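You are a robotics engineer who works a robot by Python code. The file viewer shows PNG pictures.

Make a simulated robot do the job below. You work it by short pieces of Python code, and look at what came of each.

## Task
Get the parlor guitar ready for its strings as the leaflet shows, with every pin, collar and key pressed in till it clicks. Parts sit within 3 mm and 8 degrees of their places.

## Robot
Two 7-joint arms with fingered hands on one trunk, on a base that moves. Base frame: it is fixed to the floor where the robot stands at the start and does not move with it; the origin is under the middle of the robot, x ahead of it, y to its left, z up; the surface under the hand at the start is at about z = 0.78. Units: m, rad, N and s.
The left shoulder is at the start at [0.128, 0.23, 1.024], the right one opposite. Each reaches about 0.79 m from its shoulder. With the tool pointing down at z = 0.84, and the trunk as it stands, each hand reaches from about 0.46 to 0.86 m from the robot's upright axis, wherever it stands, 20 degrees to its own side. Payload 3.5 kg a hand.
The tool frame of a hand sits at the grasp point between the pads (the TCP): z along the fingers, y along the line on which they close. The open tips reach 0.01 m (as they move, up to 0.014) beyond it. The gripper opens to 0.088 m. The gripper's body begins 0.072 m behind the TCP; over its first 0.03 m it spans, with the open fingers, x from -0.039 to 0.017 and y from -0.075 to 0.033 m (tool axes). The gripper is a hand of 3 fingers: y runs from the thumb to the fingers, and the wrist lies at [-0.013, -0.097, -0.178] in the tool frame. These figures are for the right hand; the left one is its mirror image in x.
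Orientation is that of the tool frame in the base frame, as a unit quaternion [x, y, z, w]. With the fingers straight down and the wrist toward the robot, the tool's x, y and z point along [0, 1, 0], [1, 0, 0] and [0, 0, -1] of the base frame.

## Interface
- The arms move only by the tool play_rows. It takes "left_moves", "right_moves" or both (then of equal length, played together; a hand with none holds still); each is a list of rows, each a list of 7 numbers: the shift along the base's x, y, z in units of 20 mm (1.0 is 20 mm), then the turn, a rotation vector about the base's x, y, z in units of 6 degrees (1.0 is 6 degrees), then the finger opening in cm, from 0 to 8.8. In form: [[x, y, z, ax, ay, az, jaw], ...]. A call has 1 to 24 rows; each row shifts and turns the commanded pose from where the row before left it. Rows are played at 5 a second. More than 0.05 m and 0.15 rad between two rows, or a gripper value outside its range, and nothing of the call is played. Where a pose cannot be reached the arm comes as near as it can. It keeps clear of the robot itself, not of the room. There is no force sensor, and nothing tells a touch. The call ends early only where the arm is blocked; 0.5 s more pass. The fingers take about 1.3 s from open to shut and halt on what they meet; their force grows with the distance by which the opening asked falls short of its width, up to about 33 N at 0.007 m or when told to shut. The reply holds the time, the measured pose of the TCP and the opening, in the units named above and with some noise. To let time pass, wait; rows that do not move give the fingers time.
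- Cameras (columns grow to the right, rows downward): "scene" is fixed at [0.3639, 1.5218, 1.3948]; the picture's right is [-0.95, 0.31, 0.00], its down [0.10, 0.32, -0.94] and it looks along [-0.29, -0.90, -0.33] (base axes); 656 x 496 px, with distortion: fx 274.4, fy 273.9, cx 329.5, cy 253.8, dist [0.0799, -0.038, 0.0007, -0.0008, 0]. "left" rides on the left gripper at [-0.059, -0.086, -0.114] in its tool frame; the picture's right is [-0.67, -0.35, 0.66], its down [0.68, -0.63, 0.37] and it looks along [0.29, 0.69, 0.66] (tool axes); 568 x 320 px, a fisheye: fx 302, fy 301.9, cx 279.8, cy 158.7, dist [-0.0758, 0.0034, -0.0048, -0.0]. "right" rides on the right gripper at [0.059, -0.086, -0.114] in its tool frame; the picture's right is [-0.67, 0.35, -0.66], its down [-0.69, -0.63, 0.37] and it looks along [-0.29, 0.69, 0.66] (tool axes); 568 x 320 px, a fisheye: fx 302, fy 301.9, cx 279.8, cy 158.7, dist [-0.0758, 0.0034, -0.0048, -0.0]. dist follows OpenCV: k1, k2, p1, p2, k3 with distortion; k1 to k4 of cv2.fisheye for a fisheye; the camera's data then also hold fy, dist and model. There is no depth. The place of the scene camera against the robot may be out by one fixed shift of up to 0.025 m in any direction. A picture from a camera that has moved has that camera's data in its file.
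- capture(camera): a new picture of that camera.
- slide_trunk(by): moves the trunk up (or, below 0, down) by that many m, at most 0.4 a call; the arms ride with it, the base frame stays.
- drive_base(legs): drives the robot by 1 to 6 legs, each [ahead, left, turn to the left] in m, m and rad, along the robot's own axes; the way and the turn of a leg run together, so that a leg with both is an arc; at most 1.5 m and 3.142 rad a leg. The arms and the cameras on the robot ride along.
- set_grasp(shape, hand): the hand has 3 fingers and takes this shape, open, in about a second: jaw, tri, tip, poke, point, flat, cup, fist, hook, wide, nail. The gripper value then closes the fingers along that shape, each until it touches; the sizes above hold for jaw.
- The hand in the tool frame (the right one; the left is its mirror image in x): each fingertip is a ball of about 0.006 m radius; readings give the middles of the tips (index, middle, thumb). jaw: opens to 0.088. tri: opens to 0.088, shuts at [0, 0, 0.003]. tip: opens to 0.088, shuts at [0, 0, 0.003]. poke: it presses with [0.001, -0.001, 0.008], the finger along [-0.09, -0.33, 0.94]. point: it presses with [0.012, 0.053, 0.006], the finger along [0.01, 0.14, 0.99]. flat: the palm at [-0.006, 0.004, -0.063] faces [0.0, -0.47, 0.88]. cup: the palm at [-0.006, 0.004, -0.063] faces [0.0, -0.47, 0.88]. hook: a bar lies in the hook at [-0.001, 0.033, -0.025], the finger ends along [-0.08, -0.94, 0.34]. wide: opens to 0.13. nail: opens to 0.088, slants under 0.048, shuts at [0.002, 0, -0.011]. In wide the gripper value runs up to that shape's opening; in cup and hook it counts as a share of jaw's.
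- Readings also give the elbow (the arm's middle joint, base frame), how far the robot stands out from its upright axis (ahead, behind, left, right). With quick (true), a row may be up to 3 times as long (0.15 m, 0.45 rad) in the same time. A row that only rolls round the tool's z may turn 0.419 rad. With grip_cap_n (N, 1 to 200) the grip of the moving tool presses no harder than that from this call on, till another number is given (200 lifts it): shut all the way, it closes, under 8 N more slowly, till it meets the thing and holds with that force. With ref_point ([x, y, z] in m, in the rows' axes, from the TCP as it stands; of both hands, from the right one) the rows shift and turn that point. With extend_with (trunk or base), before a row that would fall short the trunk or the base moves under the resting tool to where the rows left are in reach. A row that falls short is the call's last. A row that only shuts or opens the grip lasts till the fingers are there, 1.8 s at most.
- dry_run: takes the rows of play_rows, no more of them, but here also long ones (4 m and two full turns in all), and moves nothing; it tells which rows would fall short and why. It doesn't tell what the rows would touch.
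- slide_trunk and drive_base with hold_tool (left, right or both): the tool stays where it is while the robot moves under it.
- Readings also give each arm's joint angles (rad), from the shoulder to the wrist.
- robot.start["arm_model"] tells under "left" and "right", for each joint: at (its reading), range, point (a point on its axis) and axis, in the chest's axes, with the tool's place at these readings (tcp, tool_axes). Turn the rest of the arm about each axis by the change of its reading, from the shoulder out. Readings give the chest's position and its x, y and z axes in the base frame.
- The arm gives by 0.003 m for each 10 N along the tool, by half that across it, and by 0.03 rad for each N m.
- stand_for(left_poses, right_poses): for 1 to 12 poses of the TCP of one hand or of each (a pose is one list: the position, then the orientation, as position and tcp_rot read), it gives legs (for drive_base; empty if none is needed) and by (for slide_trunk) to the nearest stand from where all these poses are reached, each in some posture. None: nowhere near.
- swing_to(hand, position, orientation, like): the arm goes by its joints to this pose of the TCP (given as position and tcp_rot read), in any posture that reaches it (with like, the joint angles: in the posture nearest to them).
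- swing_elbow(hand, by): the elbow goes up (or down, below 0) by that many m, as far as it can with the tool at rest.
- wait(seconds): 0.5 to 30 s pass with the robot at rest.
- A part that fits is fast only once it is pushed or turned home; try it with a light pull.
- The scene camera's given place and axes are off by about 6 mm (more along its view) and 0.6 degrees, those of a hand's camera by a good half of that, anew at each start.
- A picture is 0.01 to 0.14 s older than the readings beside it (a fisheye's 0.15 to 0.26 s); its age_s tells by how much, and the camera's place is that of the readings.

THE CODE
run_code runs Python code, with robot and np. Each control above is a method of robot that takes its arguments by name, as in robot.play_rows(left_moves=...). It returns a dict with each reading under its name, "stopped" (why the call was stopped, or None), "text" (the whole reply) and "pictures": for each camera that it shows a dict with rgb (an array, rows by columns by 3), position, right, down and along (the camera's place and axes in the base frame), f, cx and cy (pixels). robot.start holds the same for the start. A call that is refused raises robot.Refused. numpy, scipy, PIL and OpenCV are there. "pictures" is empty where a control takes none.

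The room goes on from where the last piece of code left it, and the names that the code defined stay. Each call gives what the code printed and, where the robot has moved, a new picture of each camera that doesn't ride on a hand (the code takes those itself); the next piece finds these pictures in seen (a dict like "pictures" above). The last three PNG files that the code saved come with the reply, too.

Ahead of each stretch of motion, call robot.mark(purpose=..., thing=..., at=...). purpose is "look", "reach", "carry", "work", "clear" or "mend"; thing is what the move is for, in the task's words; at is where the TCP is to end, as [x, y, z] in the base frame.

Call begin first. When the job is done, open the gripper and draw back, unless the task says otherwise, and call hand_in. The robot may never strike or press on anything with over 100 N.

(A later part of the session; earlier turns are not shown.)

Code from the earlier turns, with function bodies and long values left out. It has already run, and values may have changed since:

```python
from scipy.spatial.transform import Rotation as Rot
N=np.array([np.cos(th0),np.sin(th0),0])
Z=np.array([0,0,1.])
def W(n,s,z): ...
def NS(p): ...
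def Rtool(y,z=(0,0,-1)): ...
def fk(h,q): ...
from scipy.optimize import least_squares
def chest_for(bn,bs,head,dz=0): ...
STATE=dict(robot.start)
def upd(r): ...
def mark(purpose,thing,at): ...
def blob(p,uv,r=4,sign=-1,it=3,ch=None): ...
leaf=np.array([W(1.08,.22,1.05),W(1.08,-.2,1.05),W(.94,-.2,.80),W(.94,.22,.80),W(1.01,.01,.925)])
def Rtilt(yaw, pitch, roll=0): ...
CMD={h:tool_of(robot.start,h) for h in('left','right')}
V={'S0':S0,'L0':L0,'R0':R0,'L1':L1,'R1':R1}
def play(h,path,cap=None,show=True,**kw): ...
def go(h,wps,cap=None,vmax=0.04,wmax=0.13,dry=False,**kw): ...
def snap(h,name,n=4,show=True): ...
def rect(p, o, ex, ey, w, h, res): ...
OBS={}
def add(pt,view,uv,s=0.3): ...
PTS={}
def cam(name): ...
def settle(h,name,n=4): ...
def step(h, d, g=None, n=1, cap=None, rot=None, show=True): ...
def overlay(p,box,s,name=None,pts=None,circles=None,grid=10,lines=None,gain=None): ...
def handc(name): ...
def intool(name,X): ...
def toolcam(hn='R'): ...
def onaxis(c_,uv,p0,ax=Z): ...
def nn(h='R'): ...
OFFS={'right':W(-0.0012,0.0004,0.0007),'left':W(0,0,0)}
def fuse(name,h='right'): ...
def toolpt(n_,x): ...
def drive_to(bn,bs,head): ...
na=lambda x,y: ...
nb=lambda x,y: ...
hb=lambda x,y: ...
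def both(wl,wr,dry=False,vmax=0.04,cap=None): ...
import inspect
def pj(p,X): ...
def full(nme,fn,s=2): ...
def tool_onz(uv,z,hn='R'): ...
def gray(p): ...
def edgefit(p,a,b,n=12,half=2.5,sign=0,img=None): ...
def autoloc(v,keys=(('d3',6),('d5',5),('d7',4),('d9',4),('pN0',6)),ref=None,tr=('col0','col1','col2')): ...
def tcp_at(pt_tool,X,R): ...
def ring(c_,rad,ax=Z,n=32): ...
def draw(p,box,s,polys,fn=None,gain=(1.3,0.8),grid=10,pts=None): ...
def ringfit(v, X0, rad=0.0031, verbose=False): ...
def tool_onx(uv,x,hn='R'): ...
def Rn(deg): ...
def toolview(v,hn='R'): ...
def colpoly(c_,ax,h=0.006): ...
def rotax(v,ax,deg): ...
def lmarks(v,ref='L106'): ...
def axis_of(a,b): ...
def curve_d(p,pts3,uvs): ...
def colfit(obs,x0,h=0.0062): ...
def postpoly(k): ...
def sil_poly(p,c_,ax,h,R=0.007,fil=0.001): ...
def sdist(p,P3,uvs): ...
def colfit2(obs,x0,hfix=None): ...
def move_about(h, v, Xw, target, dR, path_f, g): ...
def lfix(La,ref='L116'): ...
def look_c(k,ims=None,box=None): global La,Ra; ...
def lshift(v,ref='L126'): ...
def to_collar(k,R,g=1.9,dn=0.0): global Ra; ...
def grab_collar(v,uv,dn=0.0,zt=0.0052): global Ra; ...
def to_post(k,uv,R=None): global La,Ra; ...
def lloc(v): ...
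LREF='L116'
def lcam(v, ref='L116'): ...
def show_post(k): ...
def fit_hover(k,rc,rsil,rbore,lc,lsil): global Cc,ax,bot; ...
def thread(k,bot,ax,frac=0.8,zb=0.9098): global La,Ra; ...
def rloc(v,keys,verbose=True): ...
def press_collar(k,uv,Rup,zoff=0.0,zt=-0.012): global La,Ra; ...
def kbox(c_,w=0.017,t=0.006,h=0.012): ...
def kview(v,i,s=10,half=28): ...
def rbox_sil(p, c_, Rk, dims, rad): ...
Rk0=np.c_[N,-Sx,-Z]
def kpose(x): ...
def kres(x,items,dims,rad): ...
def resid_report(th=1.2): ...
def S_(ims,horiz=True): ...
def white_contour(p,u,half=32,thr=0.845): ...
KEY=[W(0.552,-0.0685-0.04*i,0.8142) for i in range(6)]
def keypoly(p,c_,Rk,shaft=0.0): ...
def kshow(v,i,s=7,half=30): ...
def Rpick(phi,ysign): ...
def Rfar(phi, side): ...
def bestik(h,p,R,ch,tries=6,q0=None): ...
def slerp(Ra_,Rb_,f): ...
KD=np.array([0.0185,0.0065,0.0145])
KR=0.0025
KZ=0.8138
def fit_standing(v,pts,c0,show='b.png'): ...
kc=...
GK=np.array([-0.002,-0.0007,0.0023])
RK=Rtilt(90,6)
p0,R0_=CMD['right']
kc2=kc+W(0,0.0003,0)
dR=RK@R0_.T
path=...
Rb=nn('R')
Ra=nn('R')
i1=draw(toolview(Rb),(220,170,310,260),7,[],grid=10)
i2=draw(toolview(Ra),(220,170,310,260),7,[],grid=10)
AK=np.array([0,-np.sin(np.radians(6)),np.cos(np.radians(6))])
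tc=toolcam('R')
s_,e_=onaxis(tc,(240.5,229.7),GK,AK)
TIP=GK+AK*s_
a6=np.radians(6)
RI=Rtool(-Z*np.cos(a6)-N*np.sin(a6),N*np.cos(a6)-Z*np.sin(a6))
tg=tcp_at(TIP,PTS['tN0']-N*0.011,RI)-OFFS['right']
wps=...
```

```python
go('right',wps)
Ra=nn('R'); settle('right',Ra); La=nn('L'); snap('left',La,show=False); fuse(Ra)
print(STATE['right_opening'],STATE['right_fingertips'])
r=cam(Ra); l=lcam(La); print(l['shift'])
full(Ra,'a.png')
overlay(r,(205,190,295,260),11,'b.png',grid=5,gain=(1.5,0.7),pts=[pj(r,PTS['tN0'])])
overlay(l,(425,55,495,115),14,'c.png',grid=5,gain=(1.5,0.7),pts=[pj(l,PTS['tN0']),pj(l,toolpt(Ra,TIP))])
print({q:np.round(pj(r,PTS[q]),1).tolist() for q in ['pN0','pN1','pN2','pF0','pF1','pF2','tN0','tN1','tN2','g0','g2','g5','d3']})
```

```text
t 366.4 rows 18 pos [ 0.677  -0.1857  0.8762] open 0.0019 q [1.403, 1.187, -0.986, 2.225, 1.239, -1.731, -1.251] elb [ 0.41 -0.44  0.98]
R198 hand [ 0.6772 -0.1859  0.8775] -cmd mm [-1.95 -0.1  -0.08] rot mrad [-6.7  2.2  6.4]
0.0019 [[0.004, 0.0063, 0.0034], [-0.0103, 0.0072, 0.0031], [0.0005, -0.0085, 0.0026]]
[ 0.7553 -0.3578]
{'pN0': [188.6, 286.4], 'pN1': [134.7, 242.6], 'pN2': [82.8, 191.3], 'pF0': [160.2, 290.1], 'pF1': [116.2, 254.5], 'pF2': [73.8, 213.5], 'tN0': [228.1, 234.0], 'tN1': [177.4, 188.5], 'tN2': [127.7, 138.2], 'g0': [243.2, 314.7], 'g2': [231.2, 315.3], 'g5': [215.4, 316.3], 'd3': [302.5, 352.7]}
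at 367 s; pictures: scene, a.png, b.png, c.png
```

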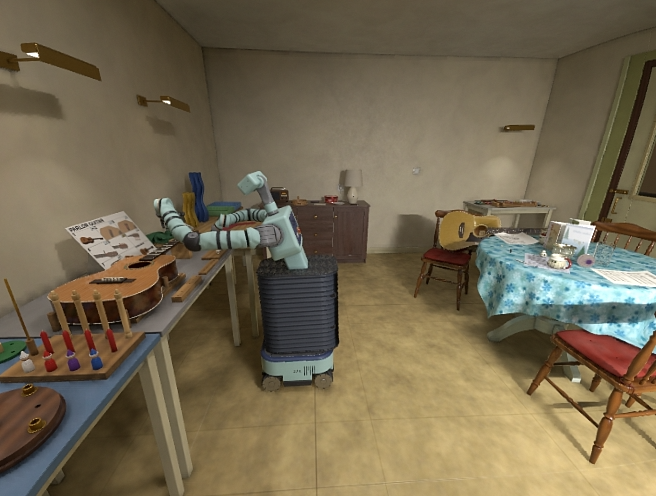

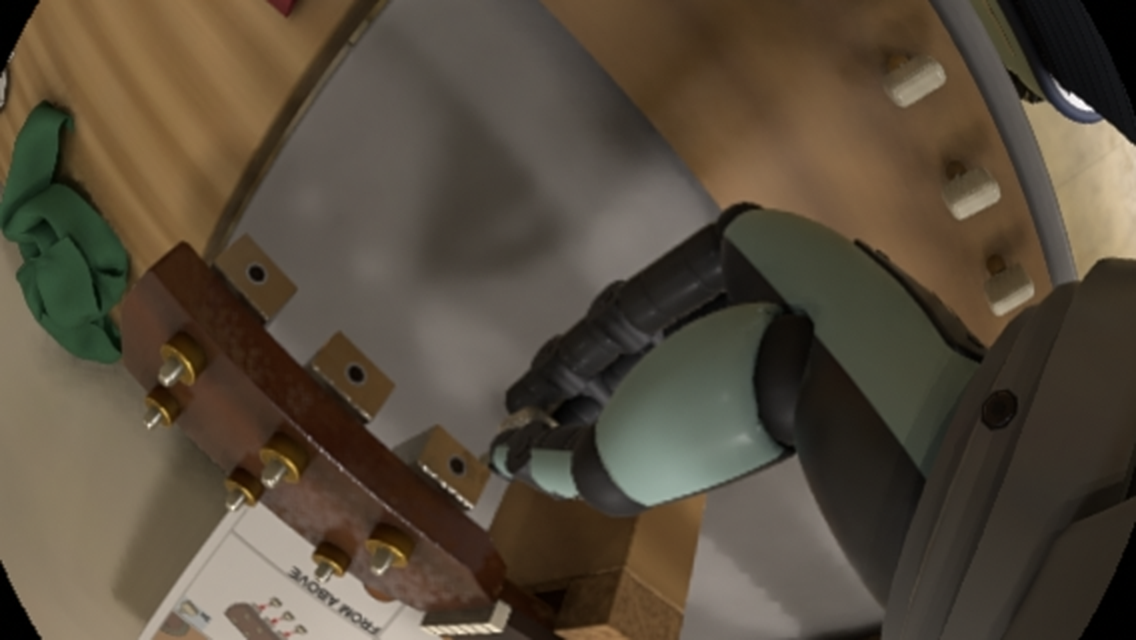

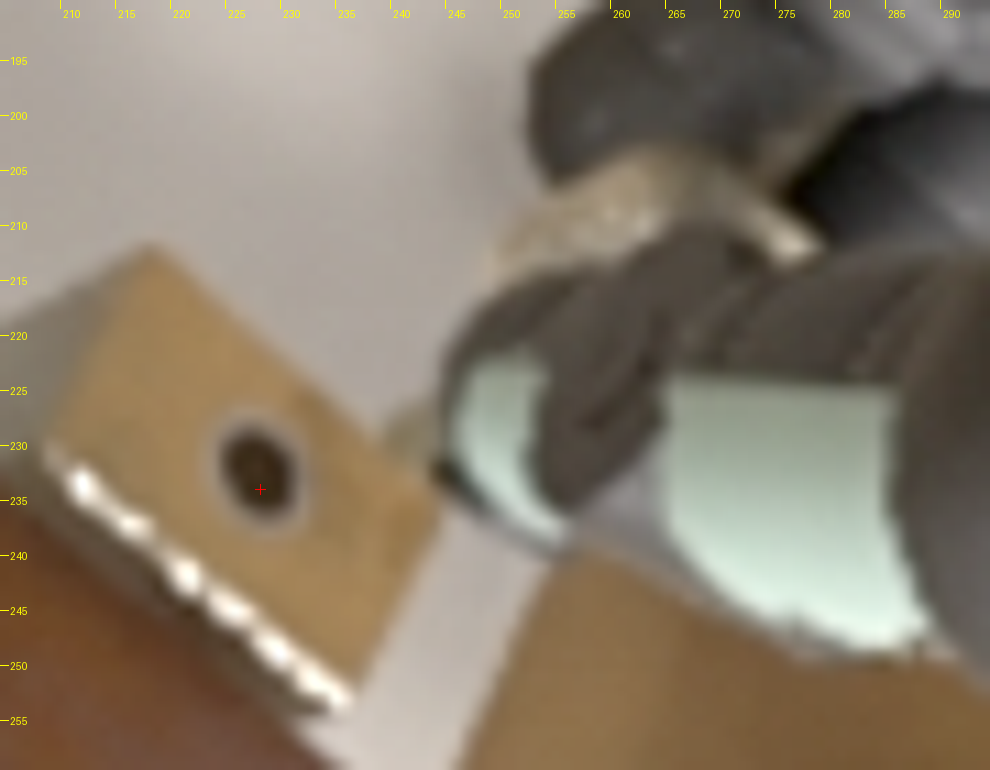

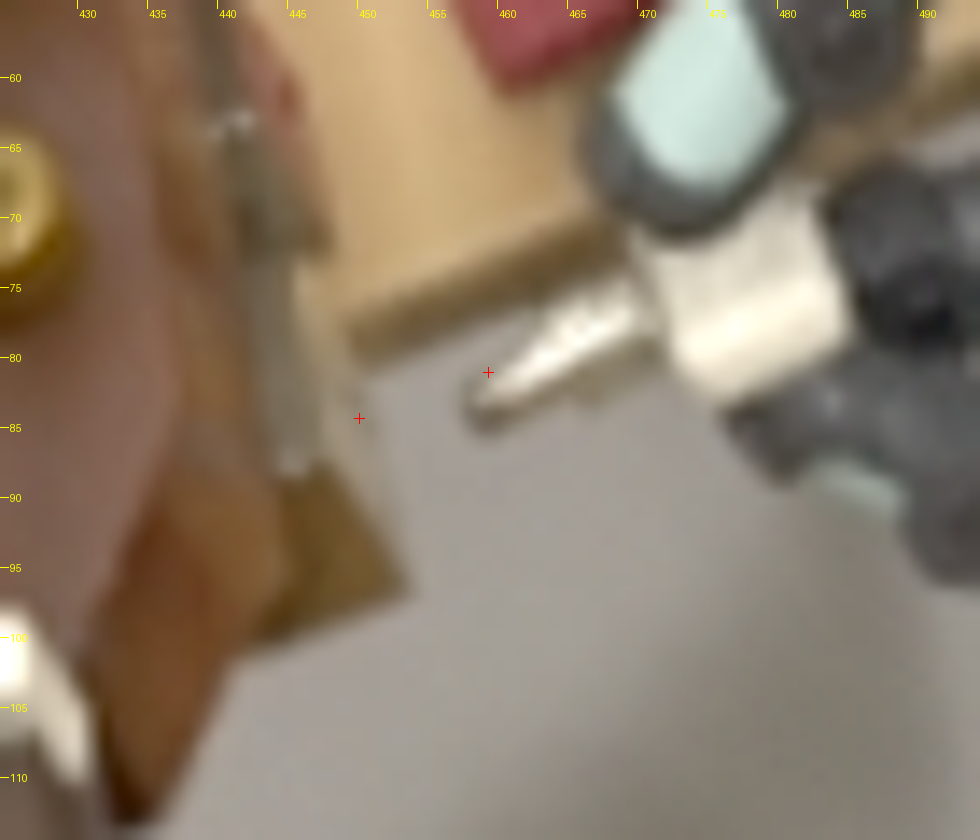

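```python
def lview_add(v,extra_pts={}):
    lmarks(v)
    for k,uv in extra_pts.items(): add(k,v,uv,0.5)
overlay(cam(La),(370,15,460,110),9,'b.png',grid=5,gain=(1.3,0.8))
lview_add(La,{'tN0':(449.4,84.9)})
for k in ['pN0','pN1','pN2','pF0','pF1','pF2']:
    u=pj(lcam(La),PTS[k]); b=np.array(blob(V[La],u,3,1)); print(k,np.round(b-u,1)); 
    if k[1]=='N': add(k,La,b+np.array([0.1,0.3]),0.6)
rloc(Ra,['tN0','tN1','tN2'])
print({k:np.round(NS(PTS[k]),4).tolist() for k in ['tN0','tN1','tN2']})
LS=0.0240
def keyfit(obs,c0,R0k,Lfix=None):
    def f(x):
        c_=c0+x[:3]*1e-3; Rk=Rot.from_rotvec(x[3:6]*1e-2).as_matrix()@R0k; a=Rk[:,2]; L_=x[6]*1e-3
        res=[(x[6]-LS*1e3)*(0.7 if Lfix is None else 3)]+list(x[3:6]*0.05)
        for p,kind,uvs in obs:
            if kind=='tip': res+=list((pj(p,c_+a*L_)-np.array(uvs))*2)
            if kind=='sil': res+=sdist(p,rbox_sil(p,c_,Rk,KD,KR),uvs)
            if kind=='line':
                u0,u1=pj(p,c_),pj(p,c_+a*L_); t=(u1-u0)/np.linalg.norm(u1-u0); res+=[1.5*np.cross(t,np.array(u)-u0) for u in uvs]
        return np.array(res)
    s_=least_squares(f,[0,0,0,0,0,0,LS*1e3],loss='soft_l1',f_scale=1.0); x=s_.x
    c_=c0+x[:3]*1e-3; Rk=Rot.from_rotvec(x[3:6]*1e-2).as_matrix()@R0k
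    return c_,Rk,x[6]*1e-3,np.round(s_.fun[4:],1)
def key_report(hole,c_,Rk,L_,rb,lb,l=None,sr=10,sl=13):
    r=cam(Ra); l=l or cam(La); a=Rk[:,2]; tip=c_+a*L_
    print('centre',np.round(NS(c_),4),'axis',np.round(NS(a),3),'wide',np.round(NS(Rk[:,0]),3),'L',round(L_*1e3,1))
    print('tip-hole mm',np.round(NS(tip-hole)*1000,1),'tool c',np.round(intool(Ra,c_)*1000,1),'tool tip',np.round(intool(Ra,tip)*1000,1))
    def pol(p): return [rbox_sil(p,c_,Rk,KD,KR),(ring(c_+a*0.016,0.0035,a),(255,0,255)),(ring(tip,0.0019,a),(0,255,0)),(ring(hole,0.0024,N),(255,255,0))]
    S_([draw(r,rb,sr,pol(r),gain=(1.5,0.7),grid=5),draw(l,lb,sl,pol(l),gain=(1.5,0.7),grid=5)]).save('a.png')
    return tip
r=cam(Ra); l=cam(La); tp,tR=handc(Ra)
R0k=np.c_[tR[:,0],np.cross(tR@AK,tR[:,0]),tR@AK]
kc,Rk,L_,res=keyfit([(r,'tip',(241.5,229.7)),(l,'tip',(458.6,83.6)),(l,'line',[(462,81.6),(466,79.3),(470,77.2)]),
  (r,'sil',[(249,213),(251,209),(257,206),(266,202.7),(271,204),(278.7,211.5)]),(l,'sil',[(469.3,71),(473,80.5),(476,83),(484.3,79.3),(485,76),(482.3,69)])],toolpt(Ra,GK),R0k)
print(res)
tip=key_report(PTS['tN0'],kc,Rk,L_,(215,195,290,250),(440,60,495,102))
```

```text
pN0 [0.8 0.5]
pN1 [0.5 0.4]
pN2 [0.1 0.2]
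pF0 [1.1 0.1]
pF1 [-0.   0.1]
pF2 [1.3 0.6]
{'tN0': [-0.0, -1.5], 'tN1': [0.1, -1.9], 'tN2': [0.3, -1.8]}
tcp [ 0.6775 -0.1855  0.8778] true-cmd [-1.7  0.3  0.2]
{'tN0': [0.7145, -0.1842, 0.8779], 'tN1': [0.7143, -0.2253, 0.8781], 'tN2': [0.714, -0.2664, 0.8782]}
[-0.3  0.1  0.4 -0.5  0.2  0.6  0.8 -0.   0.3 -0.2 -0.4  0.7  0.3  0.8  0.2  0.   0.1 -0.   0. ]
centre [ 0.6799 -0.1822  0.8783] axis [ 0.999  0.014 -0.044] wide [ 0.015 -1.     0.014] L 24.6
tip-hole mm [-10.1   2.3  -0.7] tool c [-3.3 -0.8  2.3] tool tip [-3.5 -2.4 26.9]
at 367 s; pictures: b.png, a.png
```

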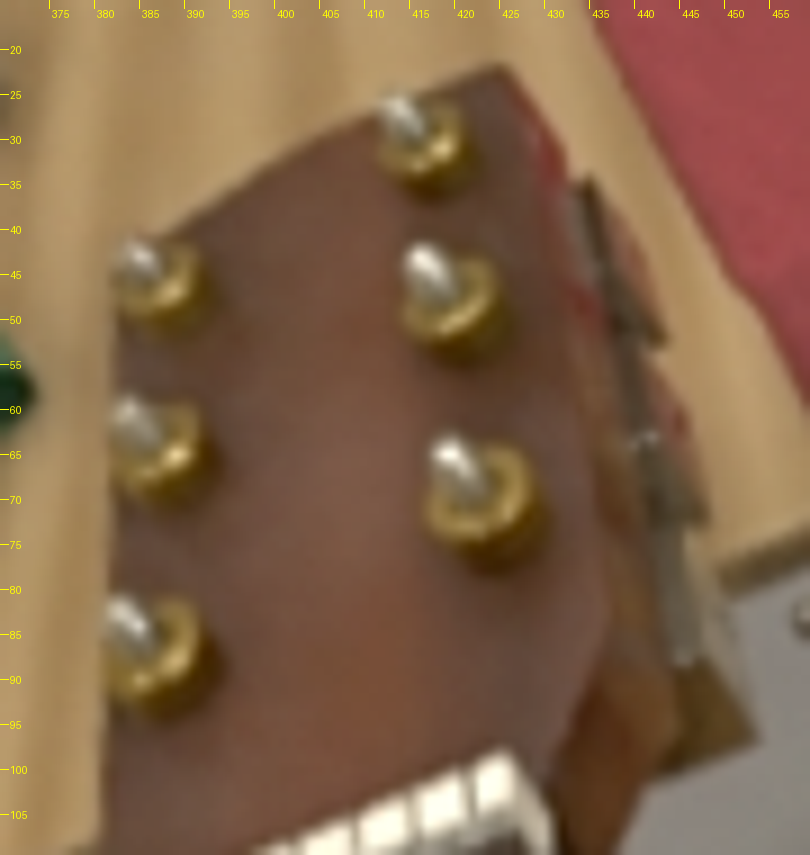

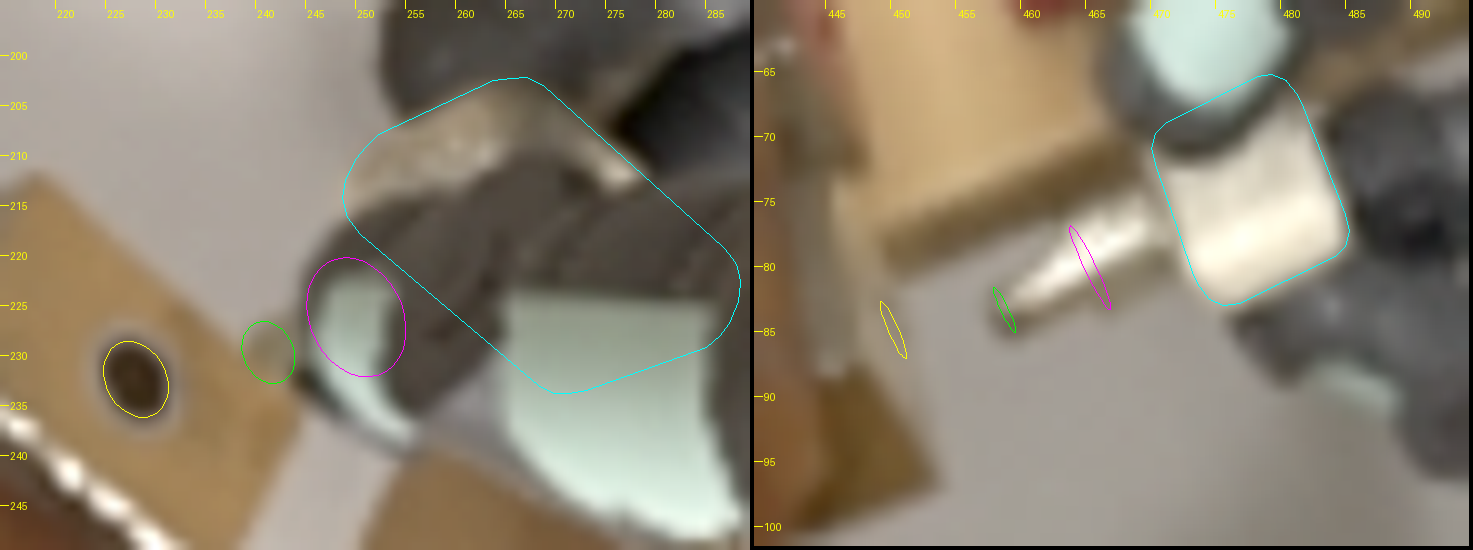

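```python
def rot_to(a,b,frac=1.0):
    c_=np.cross(a,b); n_=np.linalg.norm(c_)
    return np.eye(3) if n_<1e-9 else Rot.from_rotvec(c_/n_*np.arctan2(n_,a@b)*frac).as_matrix()
def move_about2(h,v,Xw,target,dR,fr,axis,g):
    # as move_about, with the fractions split into across and along the given axis
    tp,tR=handc(v); p0,R0_=CMD[h]; off=Xw-tp; rv=Rot.from_matrix(dR).as_rotvec(); path=[]
    d=target-Xw; da=axis*(d@axis); dl=d-da
    for fl,fa in fr:
        Rf=Rot.from_rotvec(rv*fl).as_matrix(); path.append((p0+dl*fl+da*fa+off-Rf@off,Rf@R0_,g))
    return path
KT=dict(c=intool(Ra,kc),R=handc(Ra)[1].T@Rk,L=L_)
path=move_about2('right',Ra,tip+W(0,0.0002,-0.0003),PTS['tN0']-N*0.003,rot_to(Rk[:,2],N),[(0.6,0.4),(1,0.8),(1,1)],N,0.06)
play('right',path)
def key_look(hk,rb=(215,195,290,250),lb=(440,60,495,102),loc=('tN1','tN2')):
    global Ra,La
    Ra=nn('R'); settle('right',Ra); La=nn('L'); snap('left',La,show=False); fuse(Ra)
    print(STATE['right_opening'],STATE['right_fingertips'])
    if loc: rloc(Ra,list(loc))
    c_=toolpt(Ra,KT['c']); Rk=handc(Ra)[1]@KT['R']
    l=lcam(La,LREF); print('L shift',np.round(l['shift'],2))
    return key_report(PTS[hk],c_,Rk,KT['L'],rb,lb,l=l)
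LREF=La
tip=key_look('tN0')
```

```text
t 367.9 rows 3 pos [ 0.685  -0.1883  0.8777] open 0.0017 q [1.386, 1.178, -0.988, 2.215, 1.169, -1.714, -1.246] elb [ 0.41 -0.44  0.98]
R200 hand [ 0.6849 -0.1881  0.8779] -cmd mm [-1.29 -0.11  0.45] rot mrad [-1.5  2.7 11.4]
0.0015 [[0.005, 0.0071, 0.0042], [-0.0079, 0.0076, 0.0026], [-0.001, -0.0074, 0.0027]]
{'tN1': [-0.5, -1.0], 'tN2': [-0.2, -0.9]}
tcp [ 0.6848 -0.1878  0.8779] true-cmd [-1.4  0.2  0.5]
L shift [-0.05  0.03]
centre [ 0.6872 -0.1845  0.8786] axis [ 1.     0.005 -0.001] wide [ 0.005 -1.     0.009] L 24.6
tip-hole mm [-2.8 -0.2  0.7] tool c [-3.3 -0.8  2.3] tool tip [-3.5 -2.4 26.9]
at 368 s; pictures: scene, a.png
```

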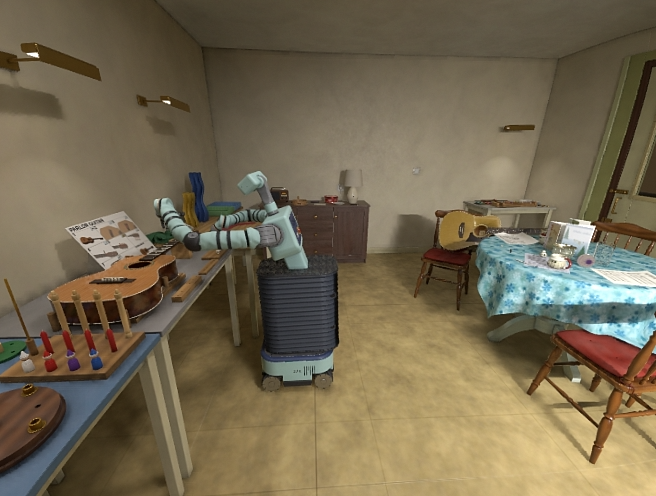

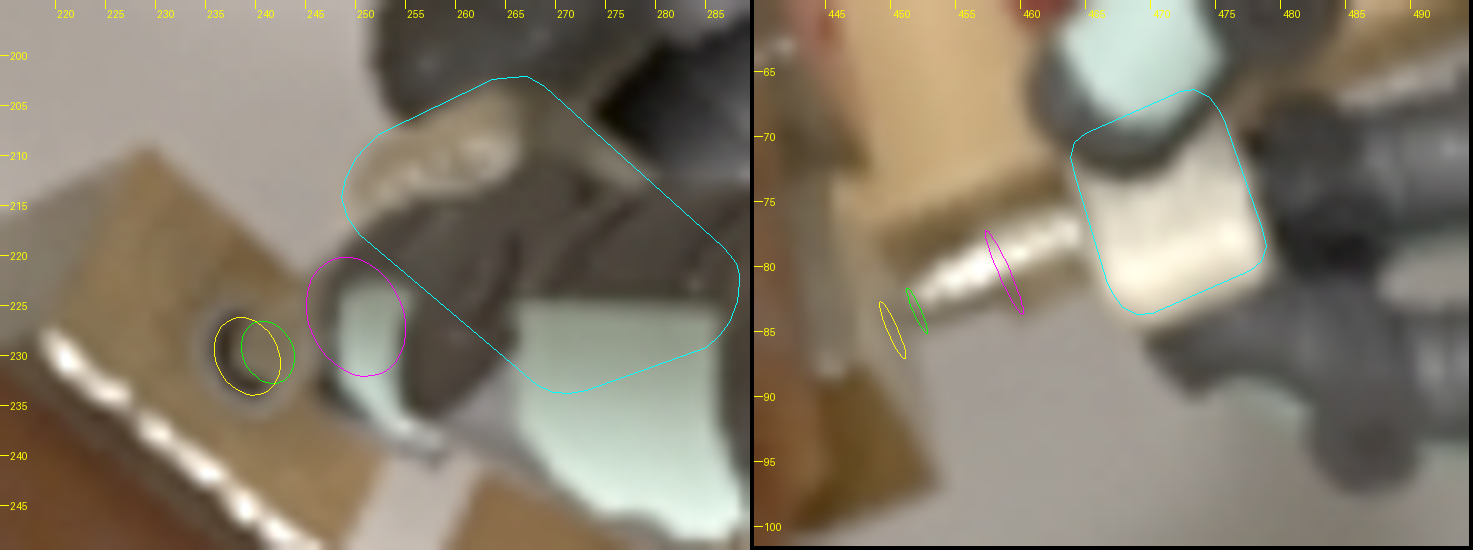

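```python
p0,R0_=CMD['right']
play('right',[(p0+W(d,0.0001,-0.0003),R0_,0.06) for d in (0.002,0.005,0.008,0.011)])
tip=key_look('tN0')
```

```text
t 369.5 rows 4 pos [ 0.6951 -0.1892  0.8774] open 0.0023 q [1.391, 1.164, -0.988, 2.175, 1.161, -1.691, -1.276] elb [ 0.42 -0.44  0.98]
R202 hand [ 0.6946 -0.1879  0.8783] -cmd mm [-2.61 -0.08  1.13] rot mrad [-2.5  3.3  8.2]
0.0024 [[0.005, 0.0071, 0.0042], [-0.0079, 0.0076, 0.0026], [0.0001, -0.0082, 0.0036]]
{'tN1': [-1.0, -1.1], 'tN2': [-0.8, -1.0]}
tcp [ 0.6947 -0.1877  0.8781] true-cmd [-2.5  0.1  1. ]
L shift [0.09 0.01]
centre [ 0.6971 -0.1845  0.8787] axis [ 1.     0.002 -0.001] wide [ 0.002 -1.     0.01 ] L 24.6
tip-hole mm [ 7.2 -0.2  0.8] tool c [-3.3 -0.8  2.3] tool tip [-3.5 -2.4 26.9]
at 370 s; pictures: scene, a.png
```

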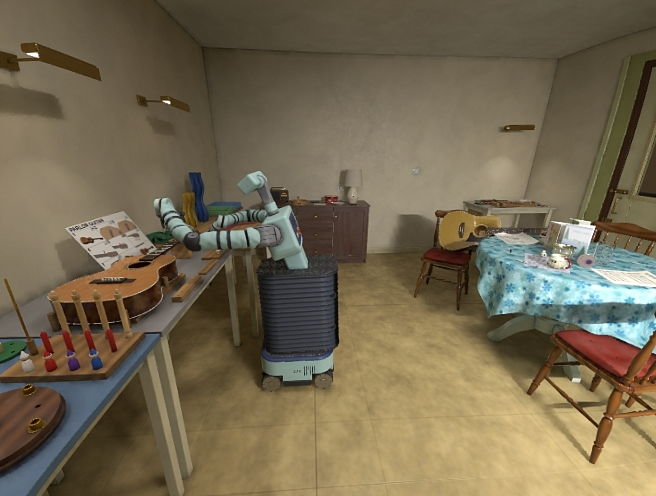

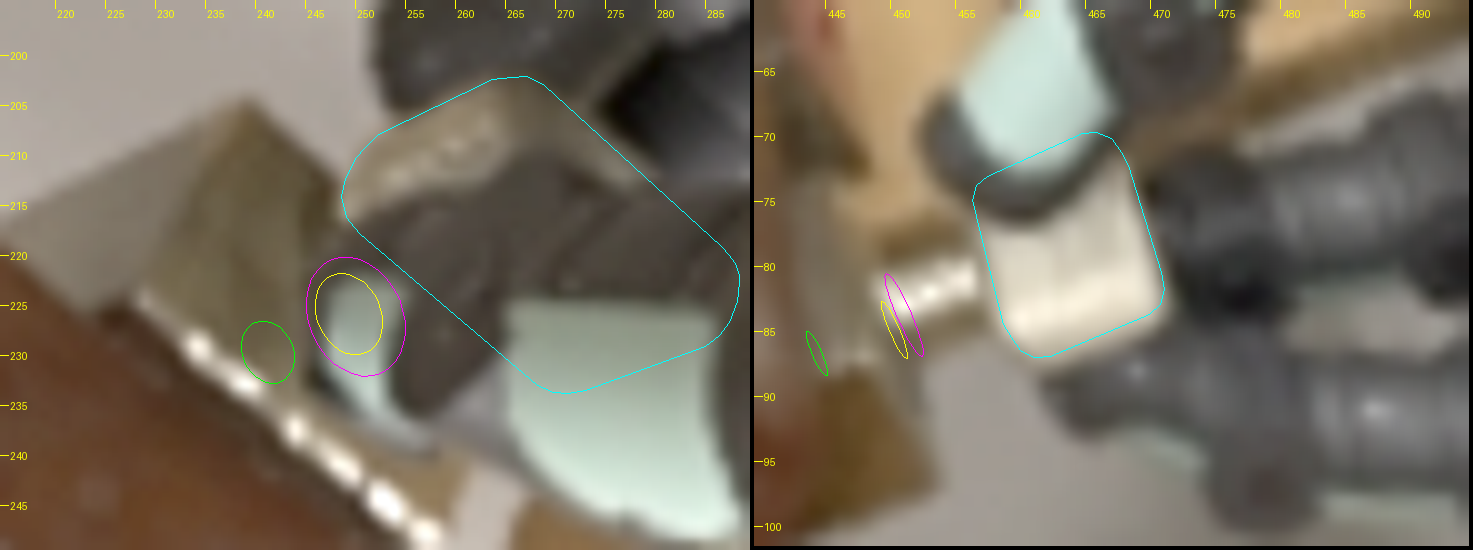

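```python
mark('work','key',W(0.697,-0.188,0.878))
p0,R0_=CMD['right']
play('right',[(p0,R0_,0.06)],cap=25)
play('right',[(p0+N*d,R0_,0.06) for d in (0.002,0.004,0.006,0.0078,0.0078)])
tip=key_look('tN0')
```

```text
t 370.7 rows 1 pos [ 0.694  -0.1881  0.8791] open 0.001 q [1.391, 1.164, -0.988, 2.173, 1.161, -1.689, -1.279] elb [ 0.42 -0.44  0.98]
t 371.9 rows 5 pos [ 0.6979 -0.1883  0.8784] open 0.0018 q [1.393, 1.157, -0.988, 2.152, 1.159, -1.677, -1.297] elb [ 0.41 -0.44  0.97]
R204 hand [ 0.6971 -0.1882  0.8787] -cmd mm [-7.91 -0.3   1.6 ] rot mrad [-4.6  4.3 11.1]
0.0018 [[0.005, 0.0059, 0.0027], [-0.0089, 0.0071, 0.0029], [0.0005, -0.0072, 0.0014]]
{'tN1': [-4.2, 2.0], 'tN2': [-3.4, 3.3]}
tcp [ 0.6964 -0.1878  0.8779] true-cmd [-8.6  0.1  0.8]
L shift [-2.03  1.92]
centre [ 0.6988 -0.1845  0.8786] axis [ 1.     0.004 -0.002] wide [ 0.004 -1.     0.012] L 24.6
tip-hole mm [ 8.8 -0.1  0.5] tool c [-3.3 -0.8  2.3] tool tip [-3.5 -2.4 26.9]
at 372 s; pictures: scene, a.png
```

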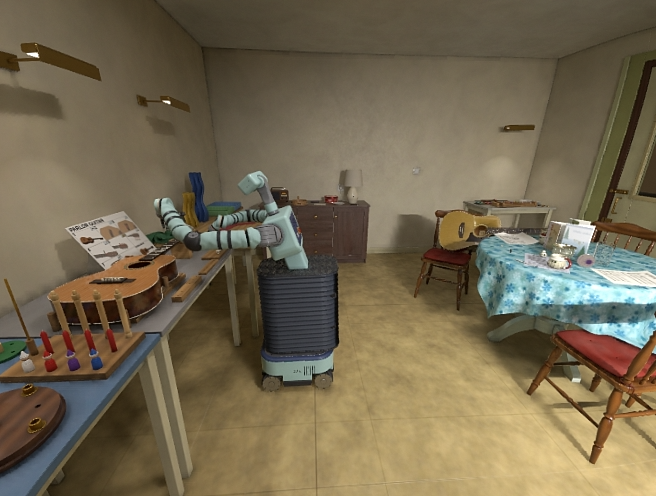

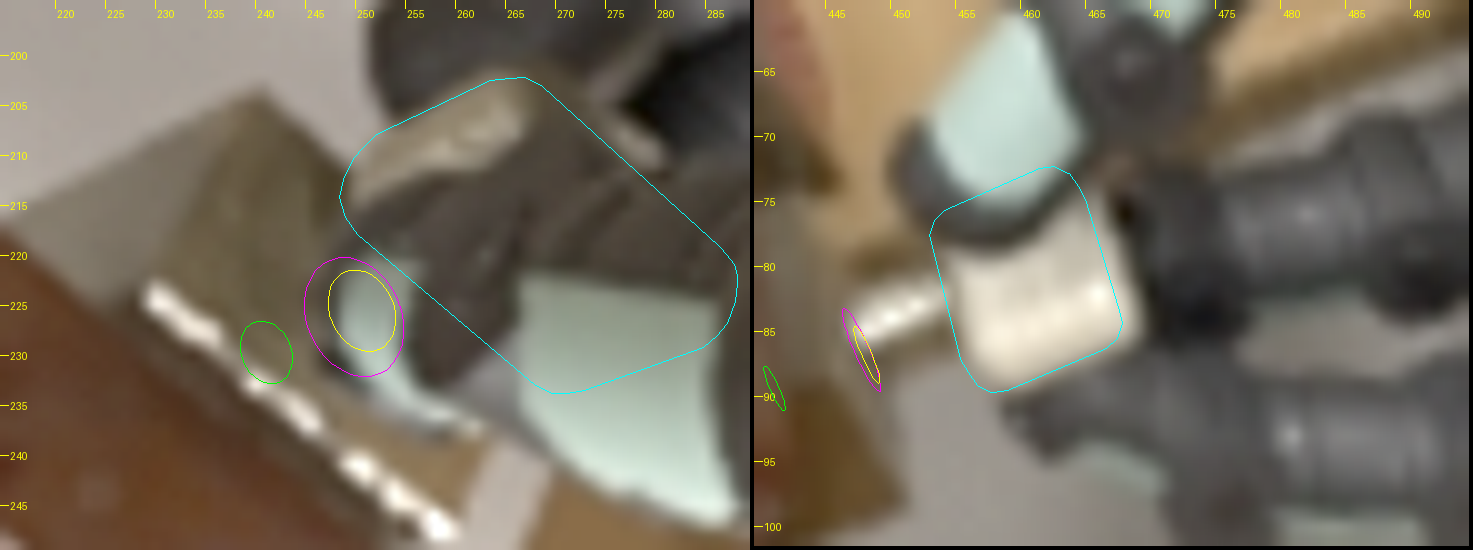

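```python
for k in ['tN1','tN2']: OBS[k].pop(Ra,None)
play('right',[(p0+N*0.003,R0_,0.06),(p0,R0_,0.06)],show=False)
play('right',[(p0,R0_,0.06),(p0-N*0.002,R0_,0.06),(p0-N*0.004,R0_,0.06),(p0-N*0.006,R0_,0.06)],cap=4)
tip=key_look('tN0')
```

```text
t 374.4 rows 4 pos [ 0.6882 -0.1877  0.8788] open 0.0024 q [1.388, 1.173, -0.988, 2.197, 1.164, -1.703, -1.26] elb [ 0.41 -0.44  0.98]
R206 hand [ 0.6888 -0.1881  0.878 ] -cmd mm [-2.4  -0.29  0.91] rot mrad [-1.5  3.1  8.5]
0.0021 [[0.0047, 0.0079, 0.0036], [-0.009, 0.0083, 0.0031], [-0.0003, -0.0081, 0.0032]]
{'tN1': [-0.0, -0.7], 'tN2': [0.2, -0.9]}
tcp [ 0.6889 -0.1878  0.8781] true-cmd [-2.3  0.   1. ]
L shift [0.09 0.05]
centre [ 0.6913 -0.1846  0.8788] axis [ 1.     0.002 -0.001] wide [ 0.002 -1.     0.009] L 24.6
tip-hole mm [ 1.3 -0.2  0.9] tool c [-3.3 -0.8  2.3] tool tip [-3.5 -2.4 26.9]
at 375 s; pictures: scene, a.png
```

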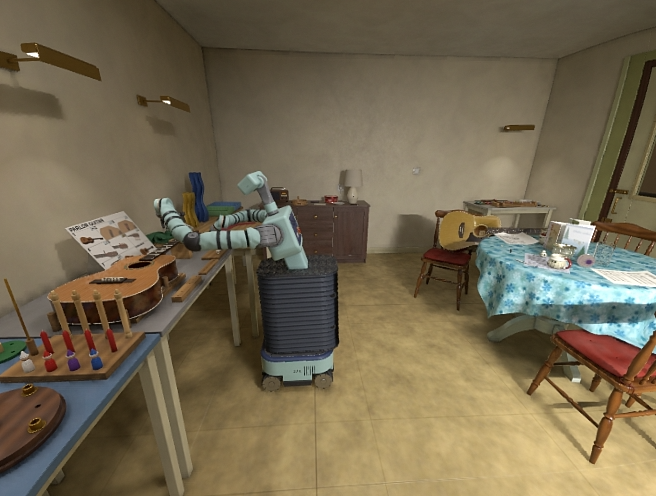

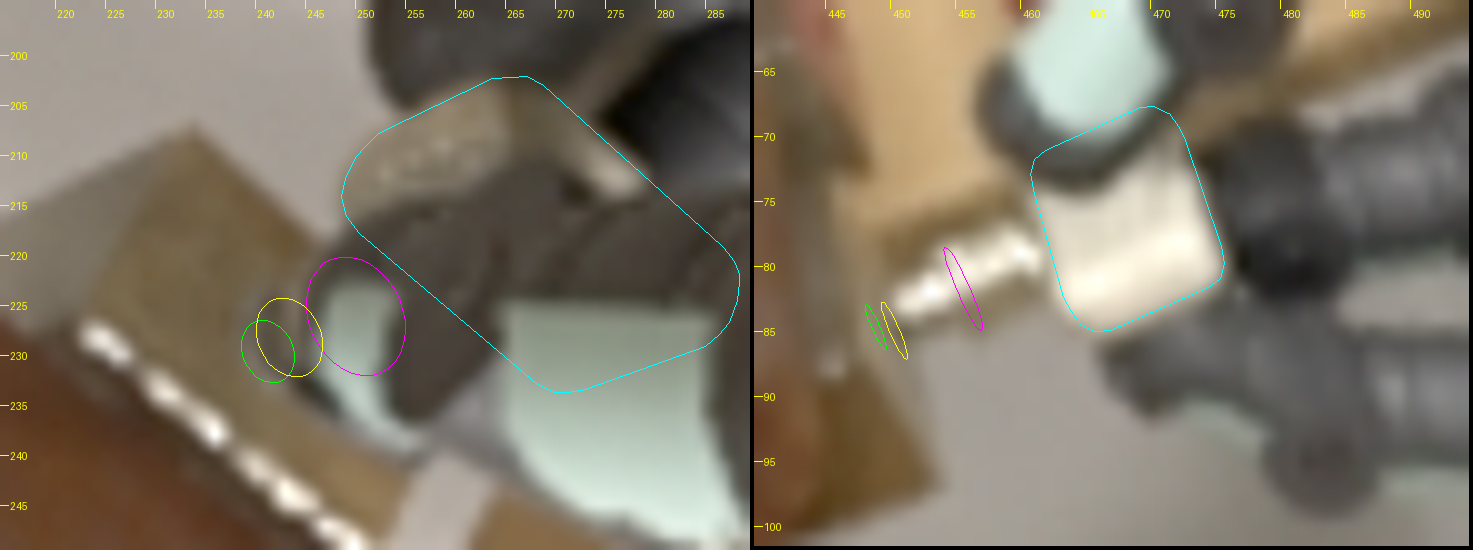

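```python
pz=p0+W(0,0.0002,-0.0005)
play('right',[(pz-N*0.003,R0_,0.06),(pz,R0_,0.06),(pz+N*0.001,R0_,0.06)],cap=8,show=False)
play('right',[(pz+N*d,R0_,0.0) for d in (0.001,0.003,0.006,0.009,0.012,0.012)],cap=33)
tip=key_look('tN0',loc=None)
print(STATE['left_position'],STATE['chest position'],STATE['robot x, y, heading'])
overlay(cam(La),(435,65,475,100),22,'b.png',grid=5,gain=(1.3,0.8))
```

```text
t 377.2 rows 6 pos [ 0.6994 -0.1882  0.8782] open 0.0009 q [1.393, 1.15, -0.99, 2.14, 1.154, -1.67, -1.306] elb [ 0.42 -0.44  0.98]
R208 hand [ 0.6993 -0.1889  0.8769] -cmd mm [-9.86 -1.24  0.26] rot mrad [-2.5  4.9 11.3]
0.0009 [[0.0048, 0.0059, 0.0024], [-0.0109, 0.0068, 0.0035], [-0.001, -0.0067, 0.0028]]
L shift [-3.7   3.48]
centre [ 0.7051 -0.185   0.8778] axis [ 1.     0.005 -0.003] wide [ 0.005 -1.     0.01 ] L 24.6
tip-hole mm [15.1 -0.6 -0.1] tool c [-3.3 -0.8  2.3] tool tip [-3.5 -2.4 26.9]
[0.7412, -0.1855, 0.993] [0.1342, -0.0308, 1.0082] [0.0682, -0.0118, -0.251]
at 378 s; pictures: scene, a.png, b.png
```

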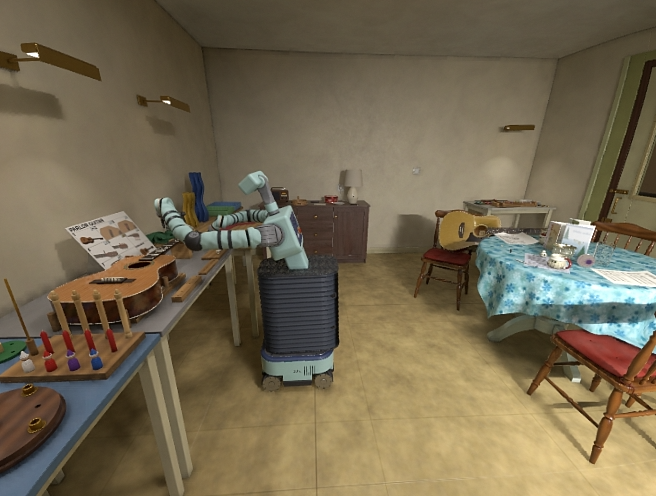

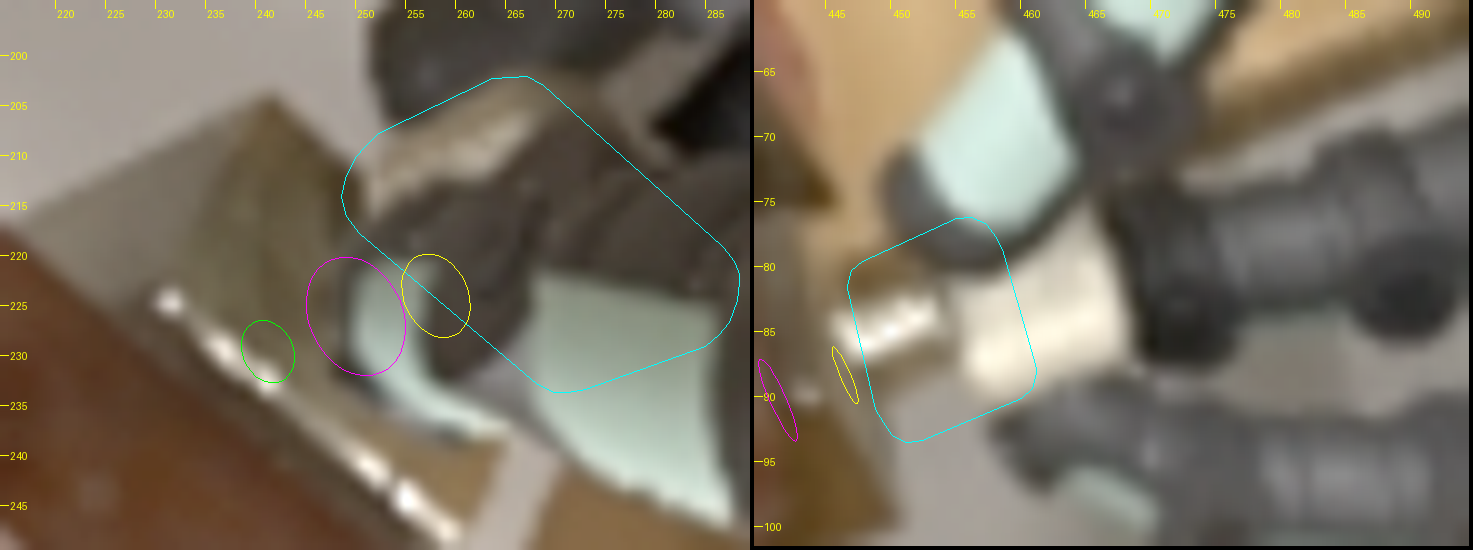

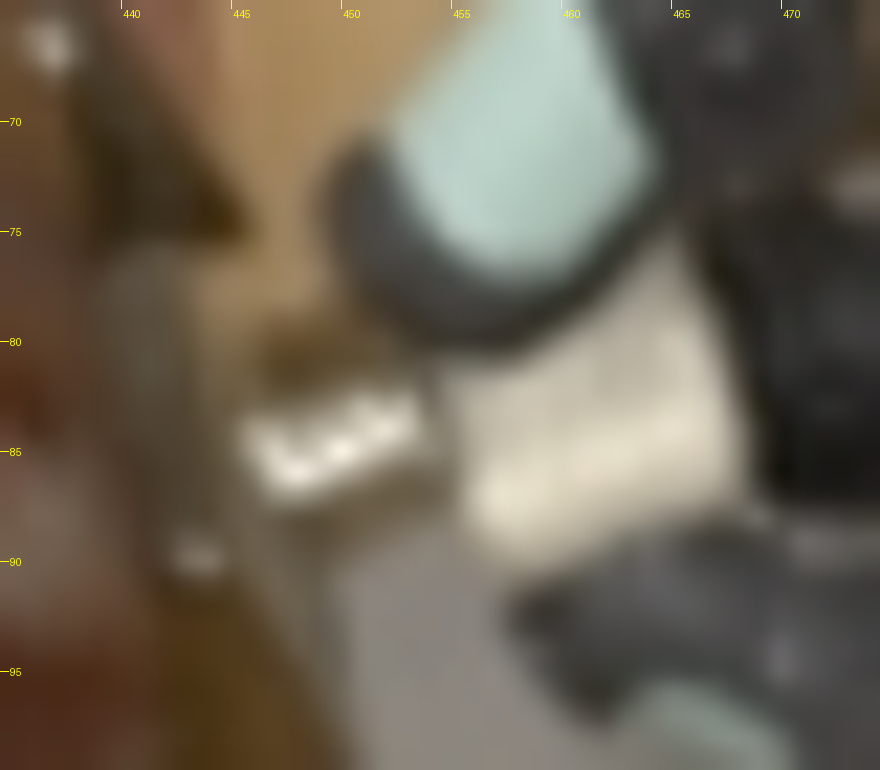

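```python
def armlag(h='right'):
    # commanded TCP minus where the joints put it with the chest at rest
    q=np.array(STATE[h+'_joint angles']); p_,R_,_,_=fk(h,q); c0_,C_=CHEST0
    return NS(CMD[h][0]-(c0_+C_@p_))*1000
CHEST0=chest_for(0.069,0.005,-0.251)
for q_,cm_ in [([1.386,1.178,-0.988,2.215,1.169,-1.714,-1.246],0.6862),([1.391,1.164,-0.988,2.175,1.161,-1.691,-1.276],0.6972),([1.393,1.157,-0.988,2.152,1.159,-1.677,-1.297],0.705),([1.393,1.15,-0.99,2.14,1.154,-1.67,-1.306],0.7092)]:
    print(round((cm_-NS(CHEST0[0]+CHEST0[1]@fk('right',np.array(q_))[0])[0])*1000,1),end=' ')
play('right',[(pz+N*d,R0_,0.0) for d in (0.0135,0.015,0.015)],cap=33)
upd(robot.wait(seconds=0.5)); print('arm lag',np.round(armlag(),1),STATE['chest position'])
play('right',[(pz+N*d,R0_,0.0) for d in (0.009,0.004,0.001)],show=False)
play('right',[(pz+N*d,R0_,0.0) for d in (0.001,-0.001,-0.003,-0.005)],cap=4)
tip=key_look('tN0'); print('arm lag',np.round(armlag(),1))
```

```text
8.1 9.2 11.5 13.1 t 378.4 rows 3 pos [ 0.6996 -0.1882  0.877 ] open 0.001 q [1.393, 1.148, -0.99, 2.133, 1.152, -1.665, -1.311] elb [ 0.42 -0.44  0.98]
arm lag [14.4  0.2  0.4] [0.1361, -0.029, 1.0085]
t 381.0 rows 4 pos [ 0.6906 -0.1874  0.8779] open 0.0024 q [1.389, 1.169, -0.988, 2.194, 1.162, -1.702, -1.262] elb [ 0.41 -0.44  0.98]
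R210 hand [ 0.6917 -0.188   0.8772] -cmd mm [-0.45 -0.34  0.55] rot mrad [-2.3  3.2  7.6]
0.0022 [[0.0054, 0.007, 0.0033], [-0.009, 0.0079, 0.0033], [0.0001, -0.009, 0.003]]
{'tN1': [0.1, -0.3], 'tN2': [0.3, -0.2]}
tcp [ 0.6913 -0.1878  0.8772] true-cmd [-0.9 -0.2  0.6]
L shift [0.07 0.24]
centre [ 0.6937 -0.1846  0.8779] axis [ 1.     0.001 -0.001] wide [ 0.001 -1.     0.01 ] L 24.6
tip-hole mm [ 3.8 -0.2 -0.1] tool c [-3.3 -0.8  2.3] tool tip [-3.5 -2.4 26.9]
arm lag [ 8.2  0.5 -3.2]
at 381 s; pictures: scene, a.png
```

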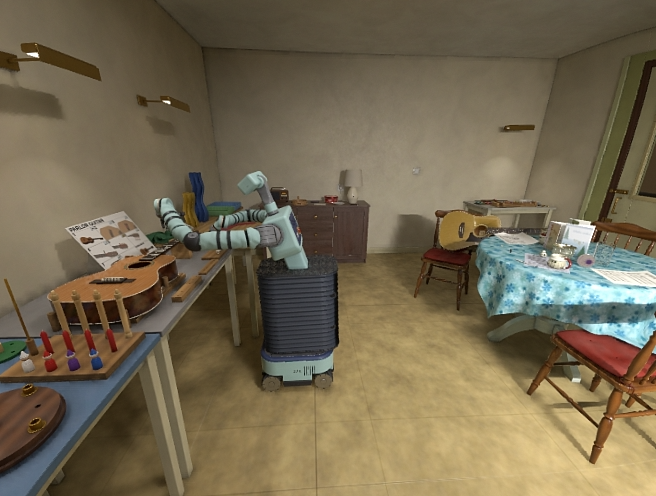

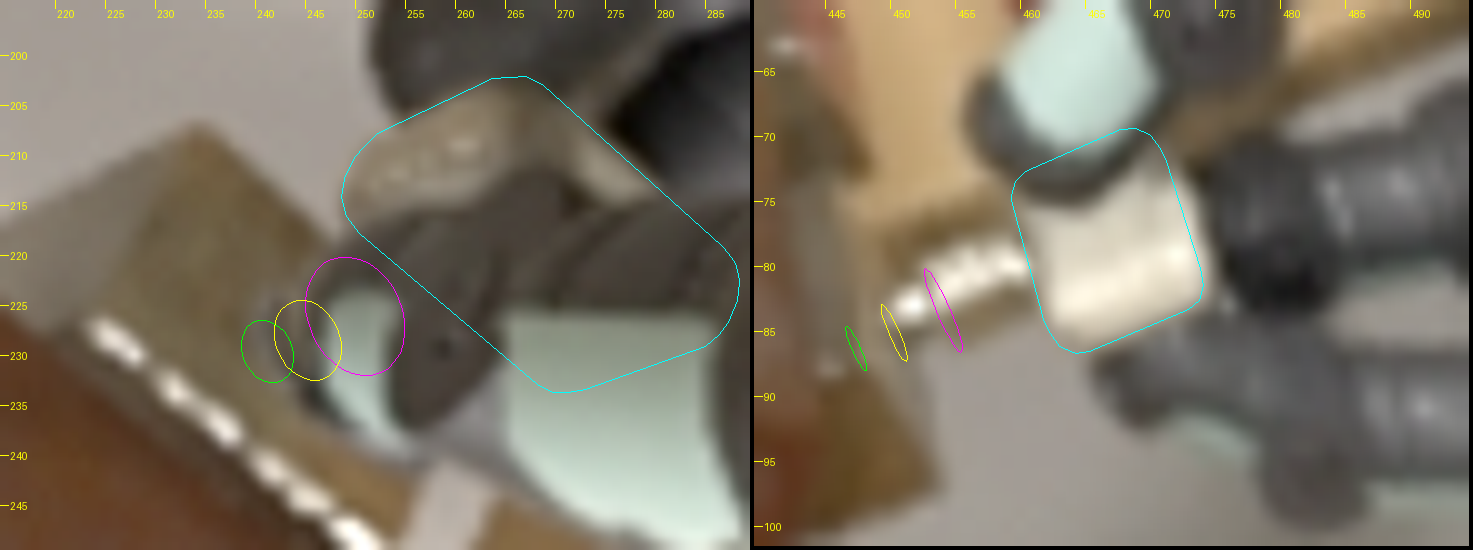

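```python
print(leaf if not isinstance(leaf,np.ndarray) or leaf.size<50 else leaf.shape)
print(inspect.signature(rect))
overlay(cam('R163'),(180,0,390,175),5,'a.png',grid=0,gain=(1.1,1.3))
overlay(cam('R115'),(190,0,400,125),6,'b.png',grid=0,gain=(1.1,1.3))
overlay(cam('L194'),(120,150,350,320),5,'c.png',grid=0,gain=(1.1,1.3))
```

```text
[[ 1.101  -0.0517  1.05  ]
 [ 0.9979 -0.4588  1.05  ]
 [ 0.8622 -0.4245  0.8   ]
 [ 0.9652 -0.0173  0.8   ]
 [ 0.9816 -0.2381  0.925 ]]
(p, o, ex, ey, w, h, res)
at 381 s; pictures: a.png, b.png, c.png
```

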